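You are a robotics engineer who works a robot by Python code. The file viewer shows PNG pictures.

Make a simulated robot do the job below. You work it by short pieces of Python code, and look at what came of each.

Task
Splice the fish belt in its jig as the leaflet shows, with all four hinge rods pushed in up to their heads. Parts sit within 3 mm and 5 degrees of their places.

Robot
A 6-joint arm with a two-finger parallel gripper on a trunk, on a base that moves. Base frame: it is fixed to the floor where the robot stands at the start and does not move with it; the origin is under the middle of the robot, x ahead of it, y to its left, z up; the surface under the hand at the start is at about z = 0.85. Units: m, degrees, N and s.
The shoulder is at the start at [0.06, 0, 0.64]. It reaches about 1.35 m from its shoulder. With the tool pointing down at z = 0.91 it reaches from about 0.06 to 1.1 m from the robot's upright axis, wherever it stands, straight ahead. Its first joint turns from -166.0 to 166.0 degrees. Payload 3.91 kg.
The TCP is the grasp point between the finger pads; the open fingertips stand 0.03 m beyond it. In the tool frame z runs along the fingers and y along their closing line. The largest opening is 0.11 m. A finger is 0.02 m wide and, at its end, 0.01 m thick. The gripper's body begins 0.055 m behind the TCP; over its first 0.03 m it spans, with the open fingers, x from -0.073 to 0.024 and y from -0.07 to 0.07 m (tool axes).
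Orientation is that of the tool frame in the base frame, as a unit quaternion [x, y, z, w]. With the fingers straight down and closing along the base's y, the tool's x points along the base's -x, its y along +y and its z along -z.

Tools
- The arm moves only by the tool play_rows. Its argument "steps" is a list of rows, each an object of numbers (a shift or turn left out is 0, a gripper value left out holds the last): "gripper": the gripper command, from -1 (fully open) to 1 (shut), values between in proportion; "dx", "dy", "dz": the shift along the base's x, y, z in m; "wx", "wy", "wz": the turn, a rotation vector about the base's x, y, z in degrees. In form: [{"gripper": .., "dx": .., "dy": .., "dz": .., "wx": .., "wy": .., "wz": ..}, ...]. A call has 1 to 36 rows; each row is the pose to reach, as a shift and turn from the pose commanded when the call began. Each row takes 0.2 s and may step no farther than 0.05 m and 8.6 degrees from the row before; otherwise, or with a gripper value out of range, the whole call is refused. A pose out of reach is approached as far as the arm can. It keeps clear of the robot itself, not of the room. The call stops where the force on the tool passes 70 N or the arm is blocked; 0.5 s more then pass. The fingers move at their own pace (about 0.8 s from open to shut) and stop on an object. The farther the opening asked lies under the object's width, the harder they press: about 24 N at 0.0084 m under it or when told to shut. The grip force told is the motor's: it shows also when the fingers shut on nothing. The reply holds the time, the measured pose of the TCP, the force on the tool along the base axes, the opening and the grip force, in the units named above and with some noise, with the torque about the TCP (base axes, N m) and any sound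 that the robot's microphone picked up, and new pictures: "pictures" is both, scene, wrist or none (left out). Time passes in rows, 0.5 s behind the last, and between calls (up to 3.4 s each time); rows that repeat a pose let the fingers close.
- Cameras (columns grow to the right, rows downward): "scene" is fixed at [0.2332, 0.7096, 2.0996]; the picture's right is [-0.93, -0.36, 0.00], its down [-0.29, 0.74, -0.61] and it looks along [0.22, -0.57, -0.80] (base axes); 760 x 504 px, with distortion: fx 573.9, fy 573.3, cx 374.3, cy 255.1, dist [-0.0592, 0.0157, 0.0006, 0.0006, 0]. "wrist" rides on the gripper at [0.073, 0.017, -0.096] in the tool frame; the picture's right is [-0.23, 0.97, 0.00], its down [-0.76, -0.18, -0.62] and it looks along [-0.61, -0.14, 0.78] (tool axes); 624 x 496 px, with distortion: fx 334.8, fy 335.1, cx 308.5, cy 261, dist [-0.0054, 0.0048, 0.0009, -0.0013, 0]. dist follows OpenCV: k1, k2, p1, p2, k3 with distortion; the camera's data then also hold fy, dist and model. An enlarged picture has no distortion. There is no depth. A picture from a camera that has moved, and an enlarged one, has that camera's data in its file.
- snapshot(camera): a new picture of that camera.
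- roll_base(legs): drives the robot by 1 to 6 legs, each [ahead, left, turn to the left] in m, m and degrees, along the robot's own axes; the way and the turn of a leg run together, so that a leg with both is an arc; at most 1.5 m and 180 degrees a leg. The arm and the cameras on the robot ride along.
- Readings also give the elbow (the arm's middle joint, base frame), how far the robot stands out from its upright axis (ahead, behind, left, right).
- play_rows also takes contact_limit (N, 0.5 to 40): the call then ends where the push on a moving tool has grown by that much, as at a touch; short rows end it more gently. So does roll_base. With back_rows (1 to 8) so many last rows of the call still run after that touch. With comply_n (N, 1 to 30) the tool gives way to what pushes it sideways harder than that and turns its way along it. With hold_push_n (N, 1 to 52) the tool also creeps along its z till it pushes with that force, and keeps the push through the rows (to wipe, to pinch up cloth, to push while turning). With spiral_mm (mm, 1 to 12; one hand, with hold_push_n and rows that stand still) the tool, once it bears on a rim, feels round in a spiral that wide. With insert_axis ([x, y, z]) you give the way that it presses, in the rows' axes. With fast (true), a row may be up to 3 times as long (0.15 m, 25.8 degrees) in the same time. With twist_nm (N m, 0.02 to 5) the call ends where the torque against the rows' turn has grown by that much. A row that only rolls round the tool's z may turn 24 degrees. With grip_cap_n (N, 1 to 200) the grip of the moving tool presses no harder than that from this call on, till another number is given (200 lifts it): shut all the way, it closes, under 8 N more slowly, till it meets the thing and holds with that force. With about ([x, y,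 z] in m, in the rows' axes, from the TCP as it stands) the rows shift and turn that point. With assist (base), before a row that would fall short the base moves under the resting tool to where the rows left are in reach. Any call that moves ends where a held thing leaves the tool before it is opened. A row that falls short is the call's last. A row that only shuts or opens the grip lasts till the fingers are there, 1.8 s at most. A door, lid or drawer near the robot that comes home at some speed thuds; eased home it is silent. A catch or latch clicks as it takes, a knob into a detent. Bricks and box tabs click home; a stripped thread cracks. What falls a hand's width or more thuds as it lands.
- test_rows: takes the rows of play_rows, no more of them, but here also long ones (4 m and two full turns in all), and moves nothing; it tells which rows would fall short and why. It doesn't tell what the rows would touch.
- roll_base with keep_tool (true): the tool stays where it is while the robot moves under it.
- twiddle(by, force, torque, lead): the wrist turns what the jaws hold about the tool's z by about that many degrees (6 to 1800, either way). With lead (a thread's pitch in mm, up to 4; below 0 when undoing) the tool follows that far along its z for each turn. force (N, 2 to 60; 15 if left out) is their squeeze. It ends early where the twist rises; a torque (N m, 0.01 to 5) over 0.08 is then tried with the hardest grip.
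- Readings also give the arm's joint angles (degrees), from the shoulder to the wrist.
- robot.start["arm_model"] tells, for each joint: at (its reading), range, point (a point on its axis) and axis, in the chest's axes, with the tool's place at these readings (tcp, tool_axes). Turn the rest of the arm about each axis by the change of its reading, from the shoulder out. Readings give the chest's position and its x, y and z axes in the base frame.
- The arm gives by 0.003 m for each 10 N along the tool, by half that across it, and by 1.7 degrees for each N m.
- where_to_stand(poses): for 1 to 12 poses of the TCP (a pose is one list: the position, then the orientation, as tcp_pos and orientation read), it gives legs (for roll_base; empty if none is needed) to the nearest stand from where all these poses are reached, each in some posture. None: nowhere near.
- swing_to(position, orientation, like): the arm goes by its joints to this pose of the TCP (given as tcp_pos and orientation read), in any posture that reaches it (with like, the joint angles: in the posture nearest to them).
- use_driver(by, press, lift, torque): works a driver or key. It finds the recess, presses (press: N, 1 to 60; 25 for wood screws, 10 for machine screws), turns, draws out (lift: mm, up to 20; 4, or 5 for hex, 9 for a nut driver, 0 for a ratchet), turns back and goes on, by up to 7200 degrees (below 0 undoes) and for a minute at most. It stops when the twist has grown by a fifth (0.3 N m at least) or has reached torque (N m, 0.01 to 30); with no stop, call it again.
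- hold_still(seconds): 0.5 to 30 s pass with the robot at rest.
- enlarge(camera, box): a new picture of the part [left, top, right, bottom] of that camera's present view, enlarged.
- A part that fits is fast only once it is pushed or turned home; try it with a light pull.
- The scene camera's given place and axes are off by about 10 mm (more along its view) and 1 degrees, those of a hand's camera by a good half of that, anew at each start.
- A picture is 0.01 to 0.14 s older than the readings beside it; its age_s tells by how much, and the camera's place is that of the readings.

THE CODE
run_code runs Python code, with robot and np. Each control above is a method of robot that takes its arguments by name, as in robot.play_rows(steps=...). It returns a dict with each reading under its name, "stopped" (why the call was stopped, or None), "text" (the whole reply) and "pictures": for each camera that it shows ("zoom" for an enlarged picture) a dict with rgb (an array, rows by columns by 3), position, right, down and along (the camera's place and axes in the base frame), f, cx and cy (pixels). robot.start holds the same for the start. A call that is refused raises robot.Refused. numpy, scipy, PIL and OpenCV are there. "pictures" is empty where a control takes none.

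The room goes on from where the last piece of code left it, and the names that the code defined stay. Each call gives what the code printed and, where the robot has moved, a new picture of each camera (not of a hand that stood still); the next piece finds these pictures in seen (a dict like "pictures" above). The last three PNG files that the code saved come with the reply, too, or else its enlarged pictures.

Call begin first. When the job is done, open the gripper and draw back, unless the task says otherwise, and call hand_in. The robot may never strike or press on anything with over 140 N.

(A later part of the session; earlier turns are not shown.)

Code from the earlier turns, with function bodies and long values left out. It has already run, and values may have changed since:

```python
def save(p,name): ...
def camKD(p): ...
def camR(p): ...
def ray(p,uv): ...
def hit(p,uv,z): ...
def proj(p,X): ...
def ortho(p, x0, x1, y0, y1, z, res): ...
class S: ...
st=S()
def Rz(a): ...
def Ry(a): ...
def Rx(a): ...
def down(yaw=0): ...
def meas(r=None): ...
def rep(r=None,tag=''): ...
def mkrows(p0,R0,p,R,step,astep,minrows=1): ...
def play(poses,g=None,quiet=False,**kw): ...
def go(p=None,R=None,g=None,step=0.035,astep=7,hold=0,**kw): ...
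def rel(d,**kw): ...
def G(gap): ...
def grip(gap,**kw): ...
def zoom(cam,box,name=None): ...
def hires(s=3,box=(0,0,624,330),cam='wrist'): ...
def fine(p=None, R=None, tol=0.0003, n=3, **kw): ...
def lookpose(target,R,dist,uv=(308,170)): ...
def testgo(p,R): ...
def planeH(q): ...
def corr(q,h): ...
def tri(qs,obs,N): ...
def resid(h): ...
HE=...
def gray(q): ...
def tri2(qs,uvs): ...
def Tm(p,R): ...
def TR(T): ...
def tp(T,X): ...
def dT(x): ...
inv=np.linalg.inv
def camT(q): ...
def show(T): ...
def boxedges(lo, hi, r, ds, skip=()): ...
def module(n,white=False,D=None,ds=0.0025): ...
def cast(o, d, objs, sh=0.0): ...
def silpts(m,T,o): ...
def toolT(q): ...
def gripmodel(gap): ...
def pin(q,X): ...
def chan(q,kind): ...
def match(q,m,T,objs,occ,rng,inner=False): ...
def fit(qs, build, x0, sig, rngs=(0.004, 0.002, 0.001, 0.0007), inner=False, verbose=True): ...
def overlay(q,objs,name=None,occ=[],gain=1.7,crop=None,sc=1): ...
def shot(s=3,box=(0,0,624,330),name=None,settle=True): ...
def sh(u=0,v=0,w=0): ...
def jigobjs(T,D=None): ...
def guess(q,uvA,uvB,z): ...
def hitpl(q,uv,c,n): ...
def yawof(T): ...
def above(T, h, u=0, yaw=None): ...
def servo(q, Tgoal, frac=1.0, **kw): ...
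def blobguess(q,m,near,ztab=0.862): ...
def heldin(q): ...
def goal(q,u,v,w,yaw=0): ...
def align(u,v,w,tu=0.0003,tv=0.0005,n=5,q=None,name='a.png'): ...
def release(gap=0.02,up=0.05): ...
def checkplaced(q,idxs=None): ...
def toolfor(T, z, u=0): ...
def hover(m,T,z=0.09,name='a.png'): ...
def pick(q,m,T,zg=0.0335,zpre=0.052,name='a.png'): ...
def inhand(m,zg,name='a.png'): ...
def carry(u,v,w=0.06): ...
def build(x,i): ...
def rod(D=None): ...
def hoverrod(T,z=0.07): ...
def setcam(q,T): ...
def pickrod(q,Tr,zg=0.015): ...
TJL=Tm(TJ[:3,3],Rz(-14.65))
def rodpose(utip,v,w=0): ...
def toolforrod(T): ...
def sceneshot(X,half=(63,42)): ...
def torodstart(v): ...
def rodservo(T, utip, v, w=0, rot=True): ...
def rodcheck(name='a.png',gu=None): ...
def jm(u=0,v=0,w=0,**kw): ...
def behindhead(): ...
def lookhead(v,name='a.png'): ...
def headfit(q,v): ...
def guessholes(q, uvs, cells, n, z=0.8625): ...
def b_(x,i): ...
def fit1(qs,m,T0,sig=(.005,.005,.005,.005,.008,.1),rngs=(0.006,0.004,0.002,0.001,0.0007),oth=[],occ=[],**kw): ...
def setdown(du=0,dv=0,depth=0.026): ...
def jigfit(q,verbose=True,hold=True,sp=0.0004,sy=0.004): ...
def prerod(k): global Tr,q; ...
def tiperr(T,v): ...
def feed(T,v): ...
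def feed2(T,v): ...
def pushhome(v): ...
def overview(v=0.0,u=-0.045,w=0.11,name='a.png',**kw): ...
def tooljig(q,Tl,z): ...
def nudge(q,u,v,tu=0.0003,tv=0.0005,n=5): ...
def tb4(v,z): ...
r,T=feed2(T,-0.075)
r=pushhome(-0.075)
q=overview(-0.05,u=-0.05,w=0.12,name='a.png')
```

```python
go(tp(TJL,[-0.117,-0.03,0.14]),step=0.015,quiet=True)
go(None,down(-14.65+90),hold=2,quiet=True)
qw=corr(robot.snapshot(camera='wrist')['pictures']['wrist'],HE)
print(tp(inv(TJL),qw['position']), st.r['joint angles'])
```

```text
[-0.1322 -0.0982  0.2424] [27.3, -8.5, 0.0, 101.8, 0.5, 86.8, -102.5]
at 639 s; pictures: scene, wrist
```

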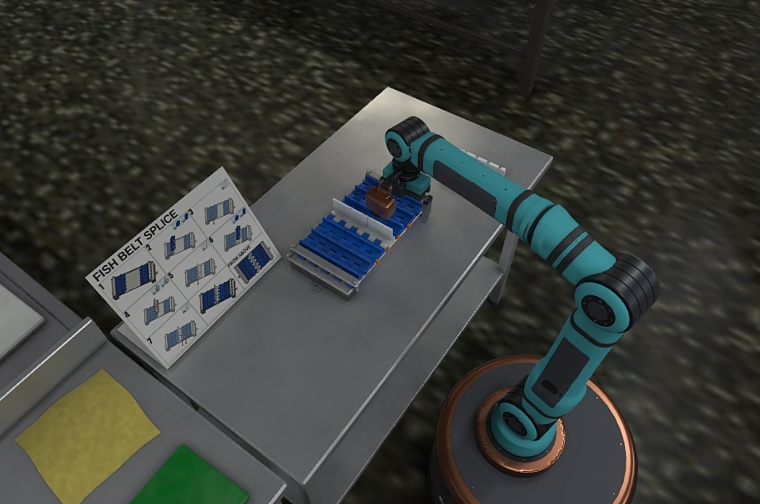

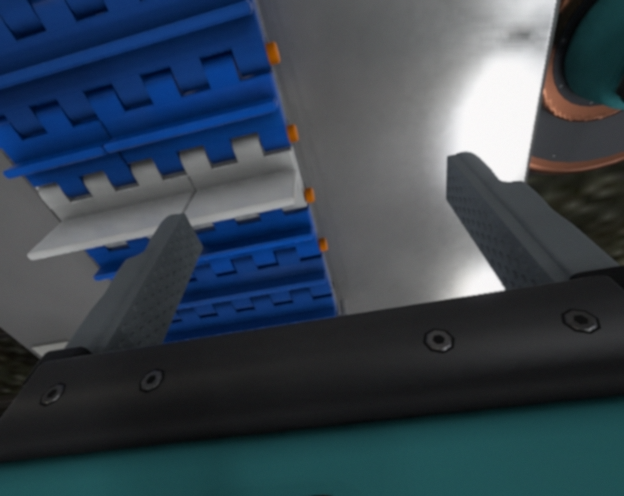

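```python
jm(0.030,0,-0.02,step=0.012,hold=2,quiet=True)
st.r=robot.hold_still(seconds=0.5)
qw=corr(robot.snapshot(camera='wrist')['pictures']['wrist'],HE)
print(tp(inv(TJL),qw['position']))
from PIL import Image
def pj(q,X):
    d=np.asarray(X)-q['position'];z=d@q['along'];return np.array([q['cx']+q['f']*(d@q['right'])/z,q['cy']+q['f']*(d@q['down'])/z])
def heads(name,vs=(-0.075,-0.025,0.025,0.075),hw=26):
    qw=corr(robot.snapshot(camera='wrist')['pictures']['wrist'],HE)
    ims=[]
    for v in vs:
        c=pj(qw,tp(TJL,[-0.1,v,0]))
        c=np.clip(c,[hw,hw],[624-hw,496-hw])
        p=zoom('wrist',[c[0]-hw,c[1]-hw,c[0]+hw,c[1]+hw])
        ims.append(np.array(Image.fromarray(p['rgb']).resize((420,420),Image.LANCZOS)))
    Image.fromarray(np.hstack(ims)).save(name)
heads('a.png')
```

```text
[-0.1032 -0.0985  0.2214]
at 641 s; pictures: scene, wrist, a.png
```

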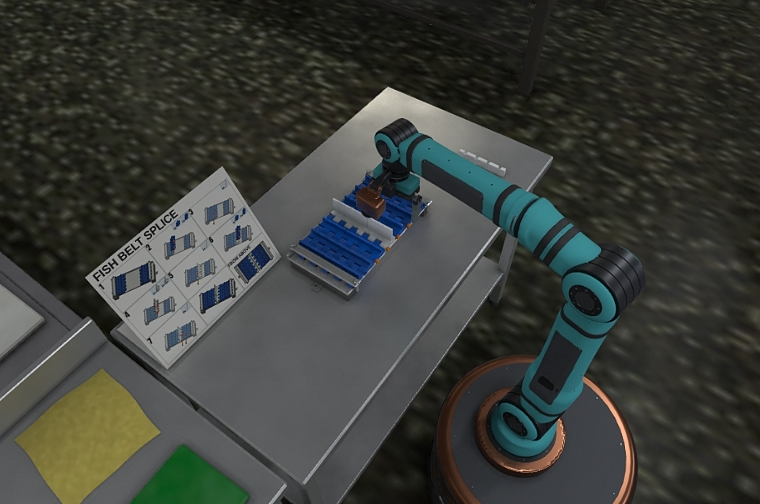

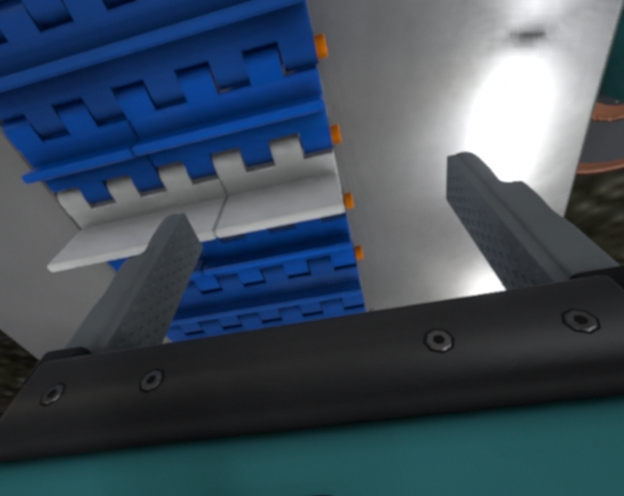

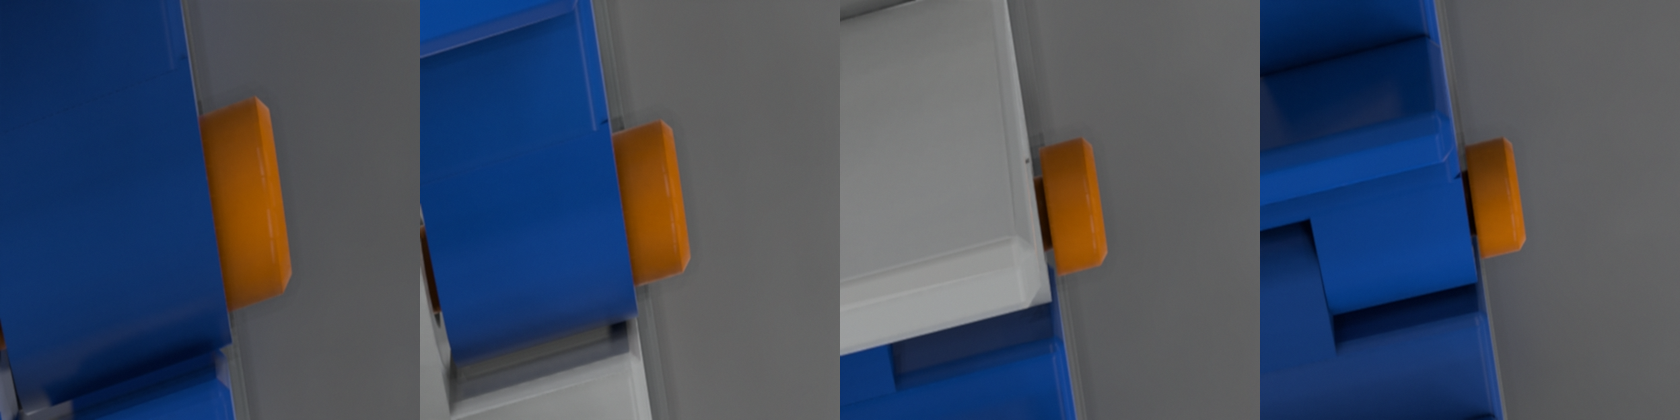

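```python
go(tp(TJL,[-0.14,0.0235,0.12]),down(-14.65),g=G(0.0),step=0.02,hold=2,quiet=True)
r=go(tp(TJL,[-0.135,0.0235,0.0145]),step=0.008,contact_limit=5,hold=1);assert not r['stopped']
print(tp(inv(TJL),meas()[0]))
r=jm(0.026,step=0.001,contact_limit=8);print(tp(inv(TJL),meas()[0]))
r=go(tp(TJL,[-0.135,0.0235,0.0145]),step=0.005,quiet=True)
r=go(tp(TJL,[-0.135,0.0735,0.0145]),step=0.008,contact_limit=5,hold=1);assert not r['stopped']
print(tp(inv(TJL),meas()[0]))
r=jm(0.026,step=0.001,contact_limit=8);print(tp(inv(TJL),meas()[0]))
r=go(tp(TJL,[-0.135,0.0735,0.0145]),step=0.005,quiet=True)
go(tp(TJL,[-0.135,0.0735,0.12]),step=0.02,quiet=True)
go(tp(TJL,[-0.087,-0.03,0.12]),down(-14.65+90),g=G(0.11),step=0.02,hold=2,quiet=True)
st.r=robot.hold_still(seconds=0.5)
heads('a.png')
```

```text
t 649.3 p [ 0.5077 -0.1741  0.9157] rv [  0.11  -0.23 -14.59] F [0.8, 0.7, 0.0] T [0.04, 0.01, -0.03] gap 0.0002 gf 17.9 stop None []
[-0.1356  0.0244  0.0135]
 t 654.8 p [ 0.529  -0.1784  0.9151] rv [  0.    -0.11 -14.59] F [-3.3, -1.2, 0.4] T [-0.01, 0.08, -0.02] gap 0.0002 gf 17.7 stop stopped in row 25: the force on the tool changed by as much as was asked; the commanded pose now lies on the row's line, as far along as the tool got []
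[-0.1139  0.0256  0.0129]
 t 658.7 p [ 0.521  -0.1283  0.9176] rv [  0.    -0.23 -14.59] F [-0.4, -0.8, -1.6] T [-0.01, -0.03, -0.02] gap 0.0002 gf 17.3 stop None []
[-0.1343  0.0721  0.0154]
 t 664.1 p [ 0.5399 -0.1345  0.9168] rv [  0.11  -0.11 -14.59] F [-1.8, 0.3, 0.1] T [0.02, 0.02, 0.03] gap 0.0002 gf 17.9 stop stopped in row 24: the force on the tool changed by as much as was asked; the commanded pose now lies on the row's line, as far along as the tool got []
[-0.1144  0.0709  0.0146]
at 671 s; pictures: scene, wrist, a.png
```

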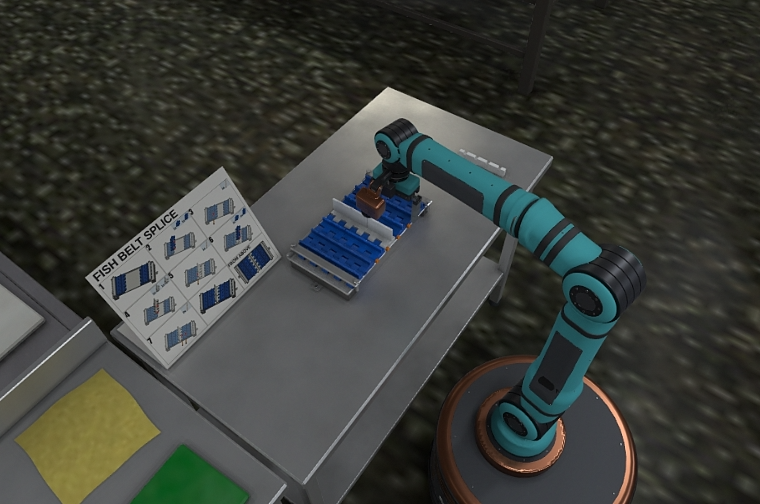

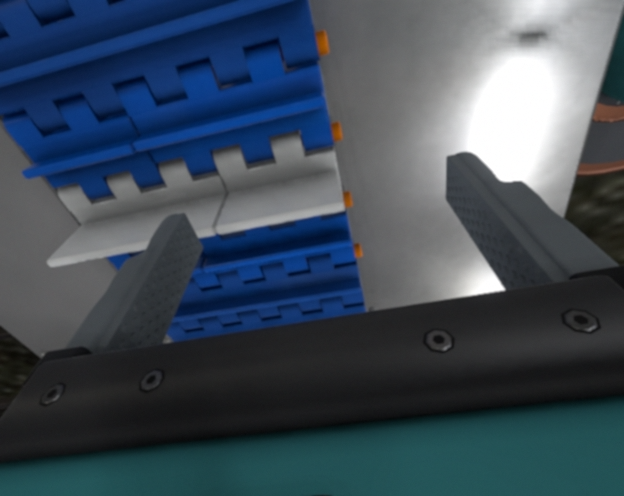

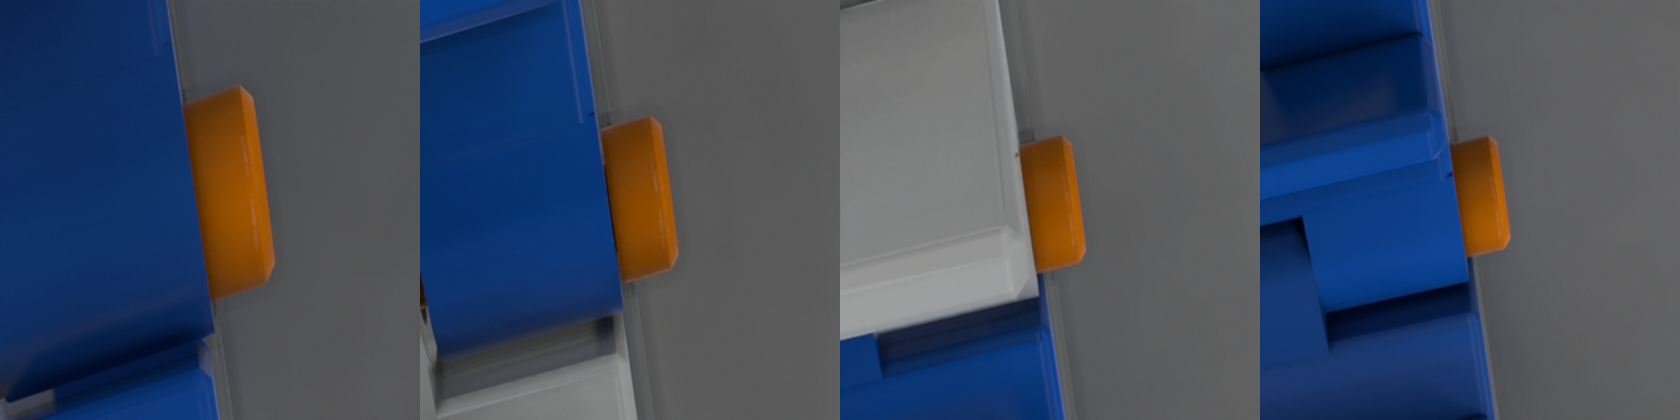

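```python
go(tp(TJL,[-0.14,-0.0265,0.12]),down(-14.65),g=G(0.0),step=0.02,hold=2,quiet=True)
r=go(tp(TJL,[-0.133,-0.0265,0.0145]),step=0.008,contact_limit=5,hold=1);assert not r['stopped']
print(tp(inv(TJL),meas()[0]))
r=jm(0.023,step=0.001,contact_limit=5);print(tp(inv(TJL),meas()[0]))
r=go(tp(TJL,[-0.135,-0.0265,0.0145]),step=0.005,quiet=True)
go(tp(TJL,[-0.135,-0.0265,0.12]),step=0.02,quiet=True)
go(tp(TJL,[-0.087,-0.03,0.12]),down(-14.65+90),g=G(0.11),step=0.02,hold=2,quiet=True)
st.r=robot.hold_still(seconds=0.5)
heads('a.png')
```

```text
t 678.8 p [ 0.4986 -0.2242  0.917 ] rv [ -0.11  -0.23 -14.95] F [0.2, 0.3, 0.5] T [0.04, -0.04, 0.0] gap 0.0 gf 17.7 stop None []
[-0.1317 -0.0264  0.0148]
 t 683.6 p [ 0.516  -0.2275  0.9176] rv [  0.    -0.23 -14.95] F [-0.2, -0.3, -0.1] T [-0.01, 0.0, 0.02] gap 0.0 gf 18.5 stop stopped in row 22: the force on the tool changed by as much as was asked; the commanded pose now lies on the row's line, as far along as the tool got []
[-0.114  -0.0252  0.0154]
at 690 s; pictures: scene, wrist, a.png
```

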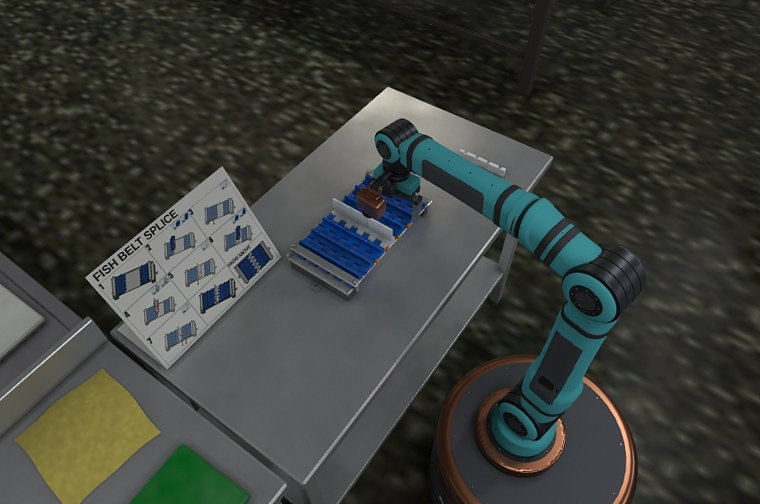

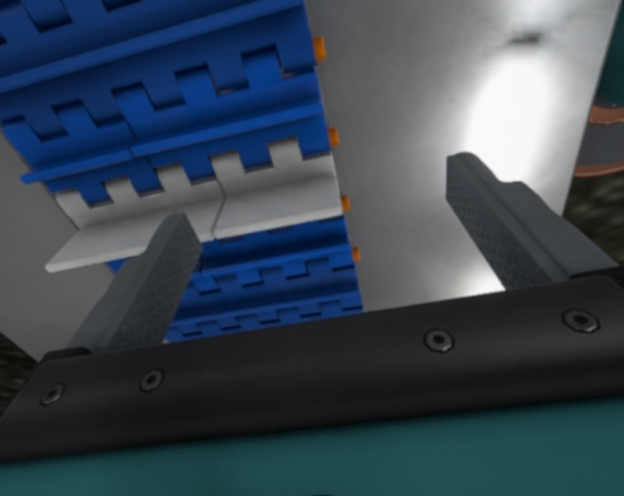

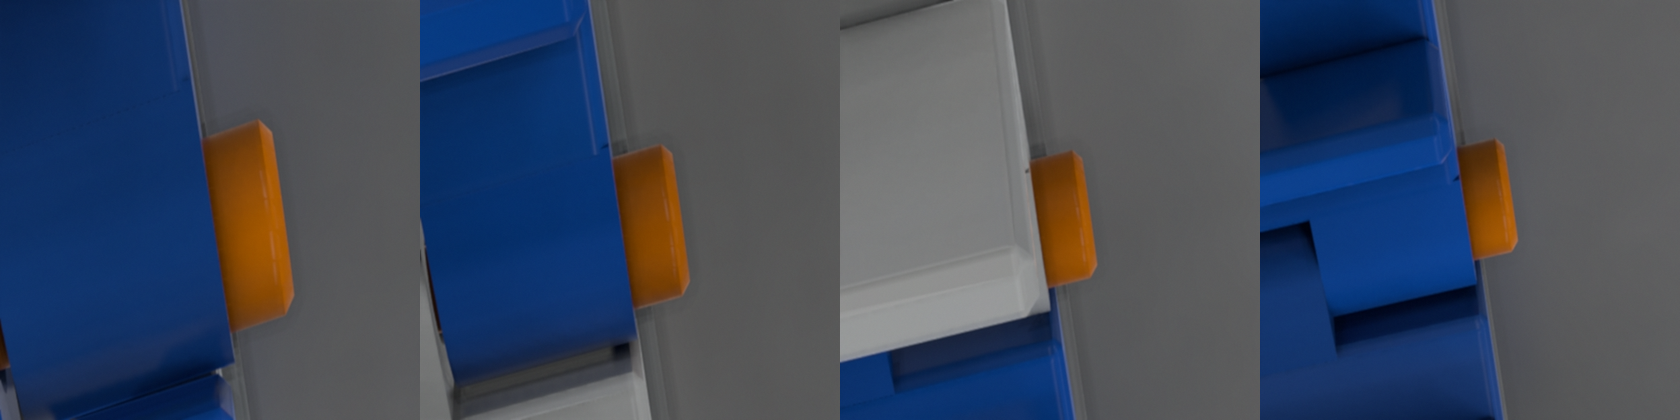

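```python
go(tp(TJL,[-0.087,-0.03,0.15]),step=0.02,quiet=True)
go(tp(TJL,[0.118,-0.03,0.15]),step=0.03,hold=2,quiet=True)
st.r=robot.hold_still(seconds=0.5)
p=zoom('wrist',[150,0,450,300],'a.png')
go(tp(TJL,[-0.03,0.0,0.22]),down(-14.65),step=0.03,hold=2,quiet=True)
q=shot(3,name='b.png')
p=zoom('scene',[80,160,290,375],'c.png')
```

```text
at 697 s; pictures: scene, wrist, a.png, b.png, c.png
```

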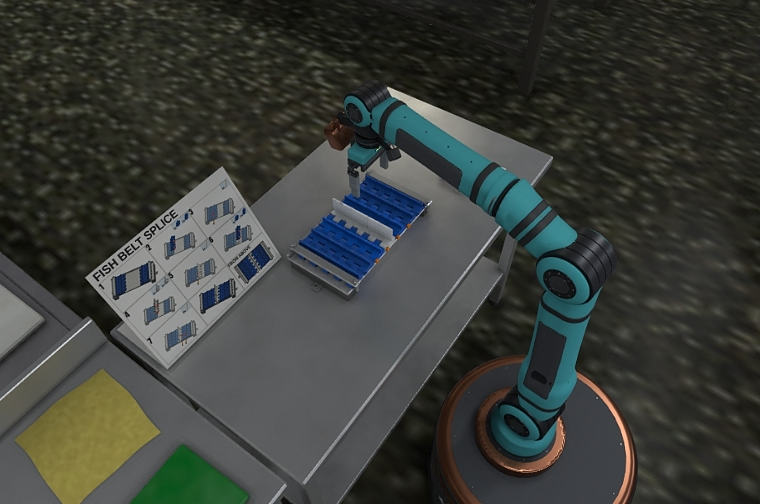

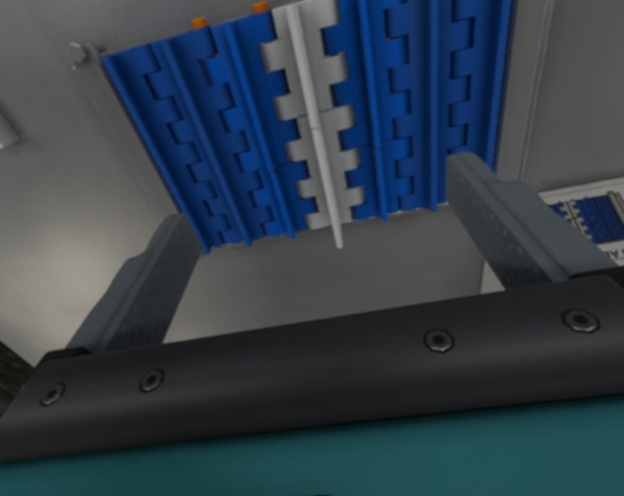

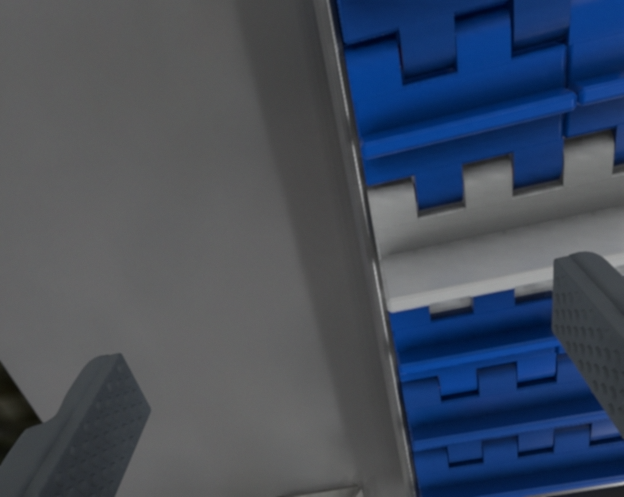

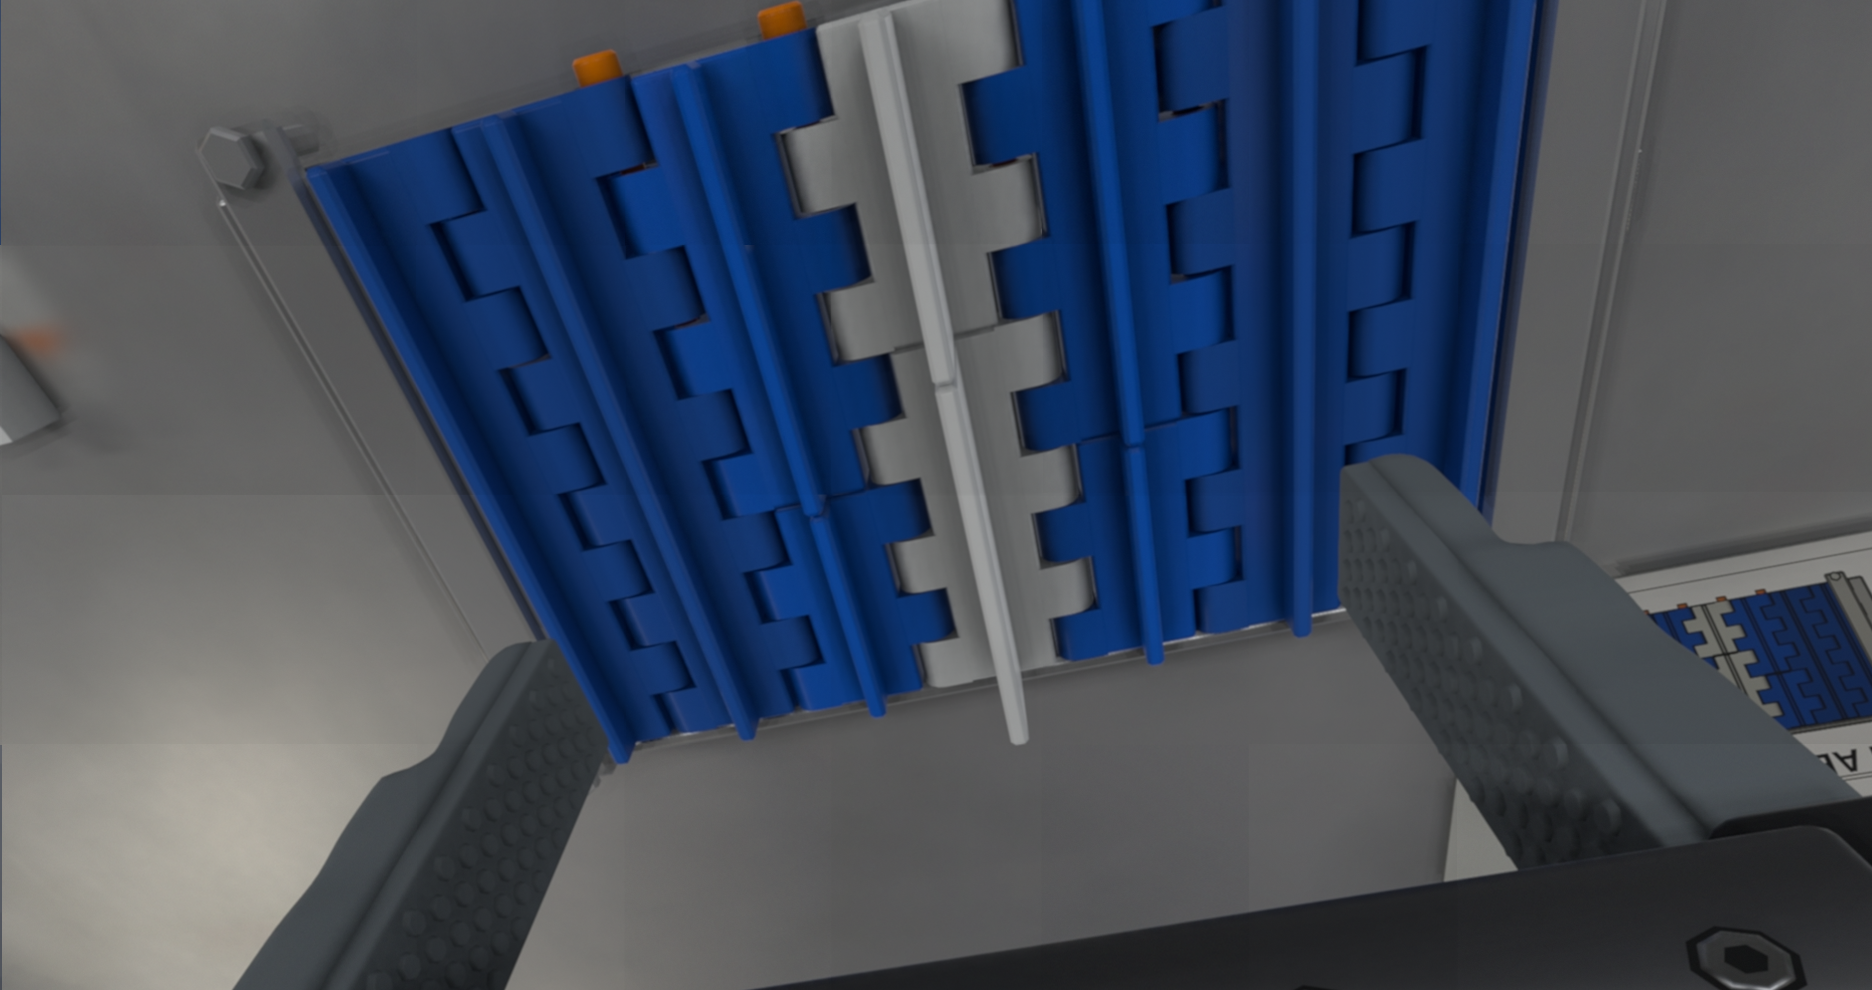

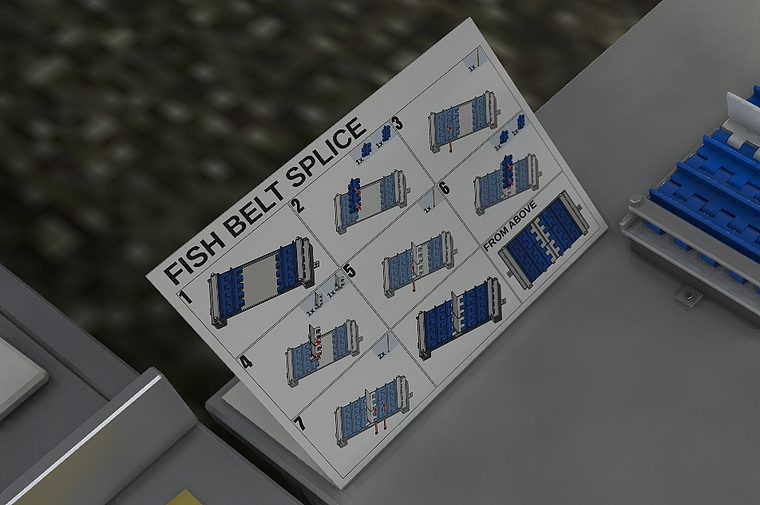

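```python
go([0.40,-0.05,1.18],down(0),g=-1,step=0.03,hold=3)
st.r=robot.hold_still(seconds=2)
p=zoom('scene',[275,150,455,310],'a.png')
p=zoom('scene',[350,195,430,280],'b.png')
s0=robot.start['pictures']['scene']['rgb'];s1=robot.snapshot(camera='scene')['pictures']['scene']['rgb']
Image.fromarray(np.hstack([s0,s1])).save('c.png')
```

```text
t 700.2 p [ 0.4002 -0.0488  1.1796] rv [-0.23 -0.11  0.23] F [-1.0, 0.0, -0.1] T [0.03, 0.02, 0.0] gap 0.1096 gf 0.1 stop None ['mean force: [-0.33, 0.18, -0.08]']
at 702 s; pictures: scene, wrist, a.png, b.png, c.png
```

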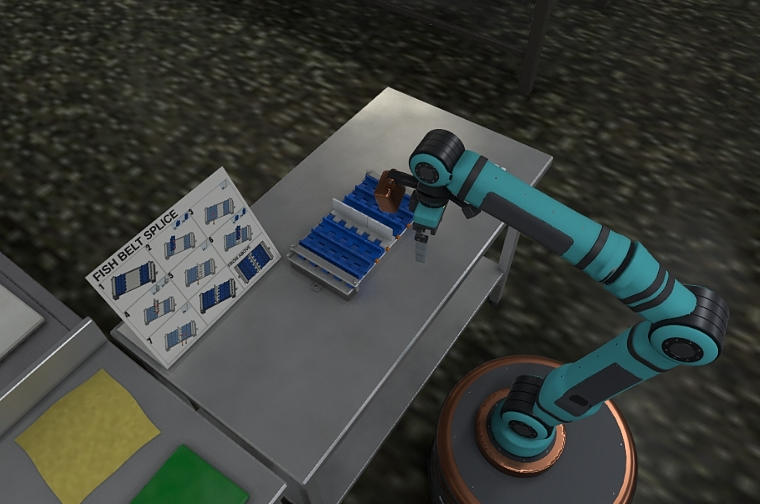

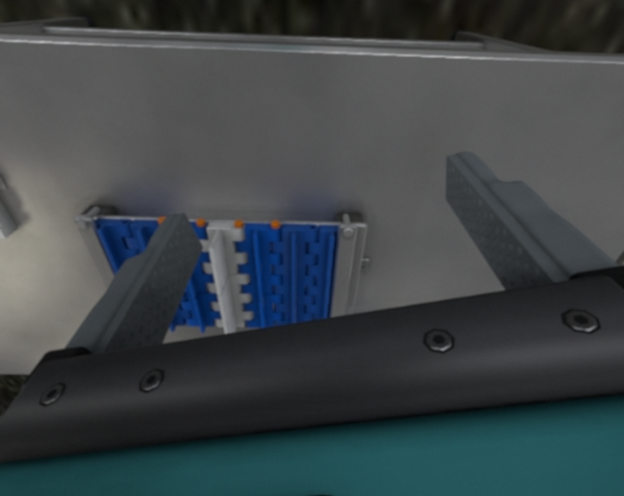

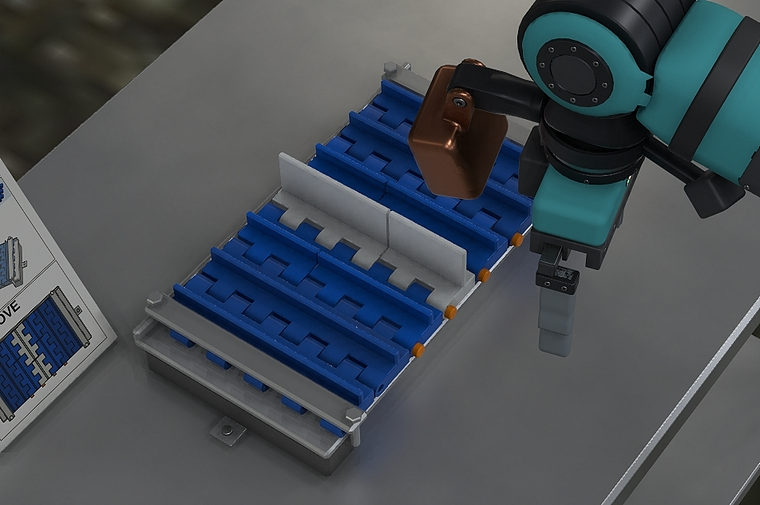

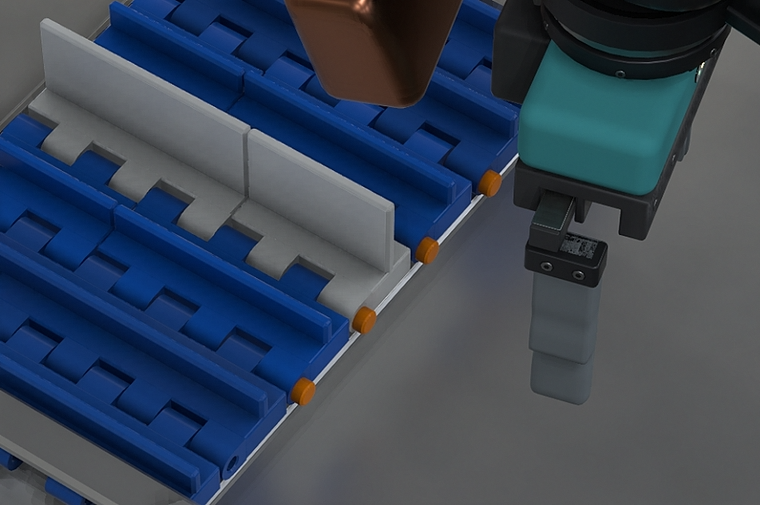

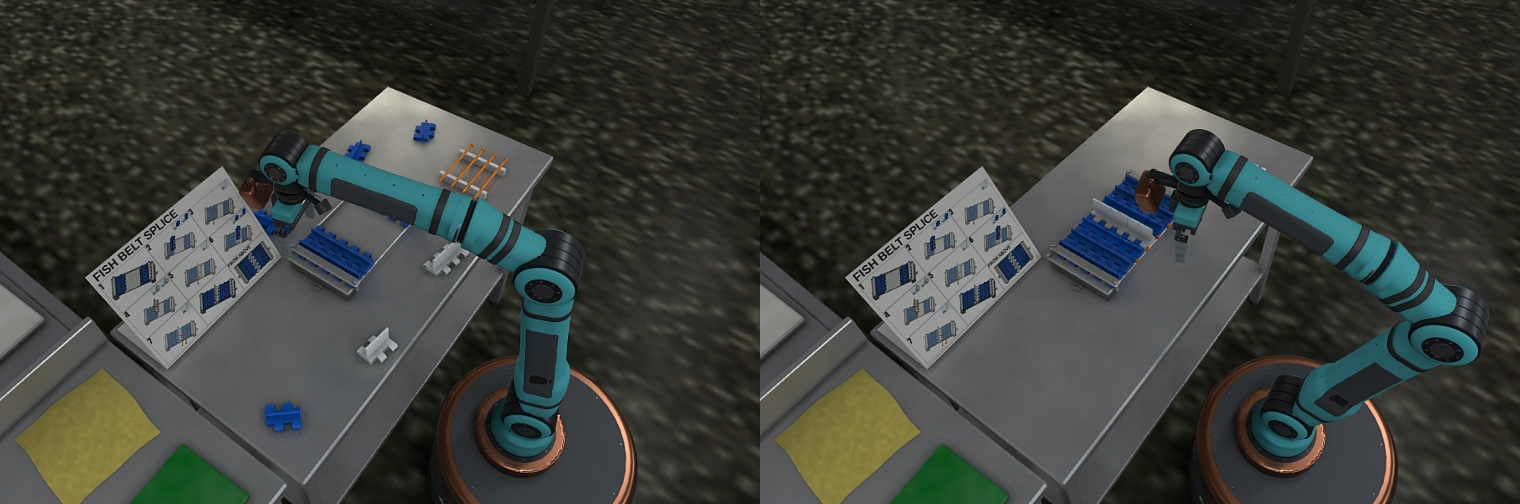

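Request:
hand_in()

```text
Handed in.
```

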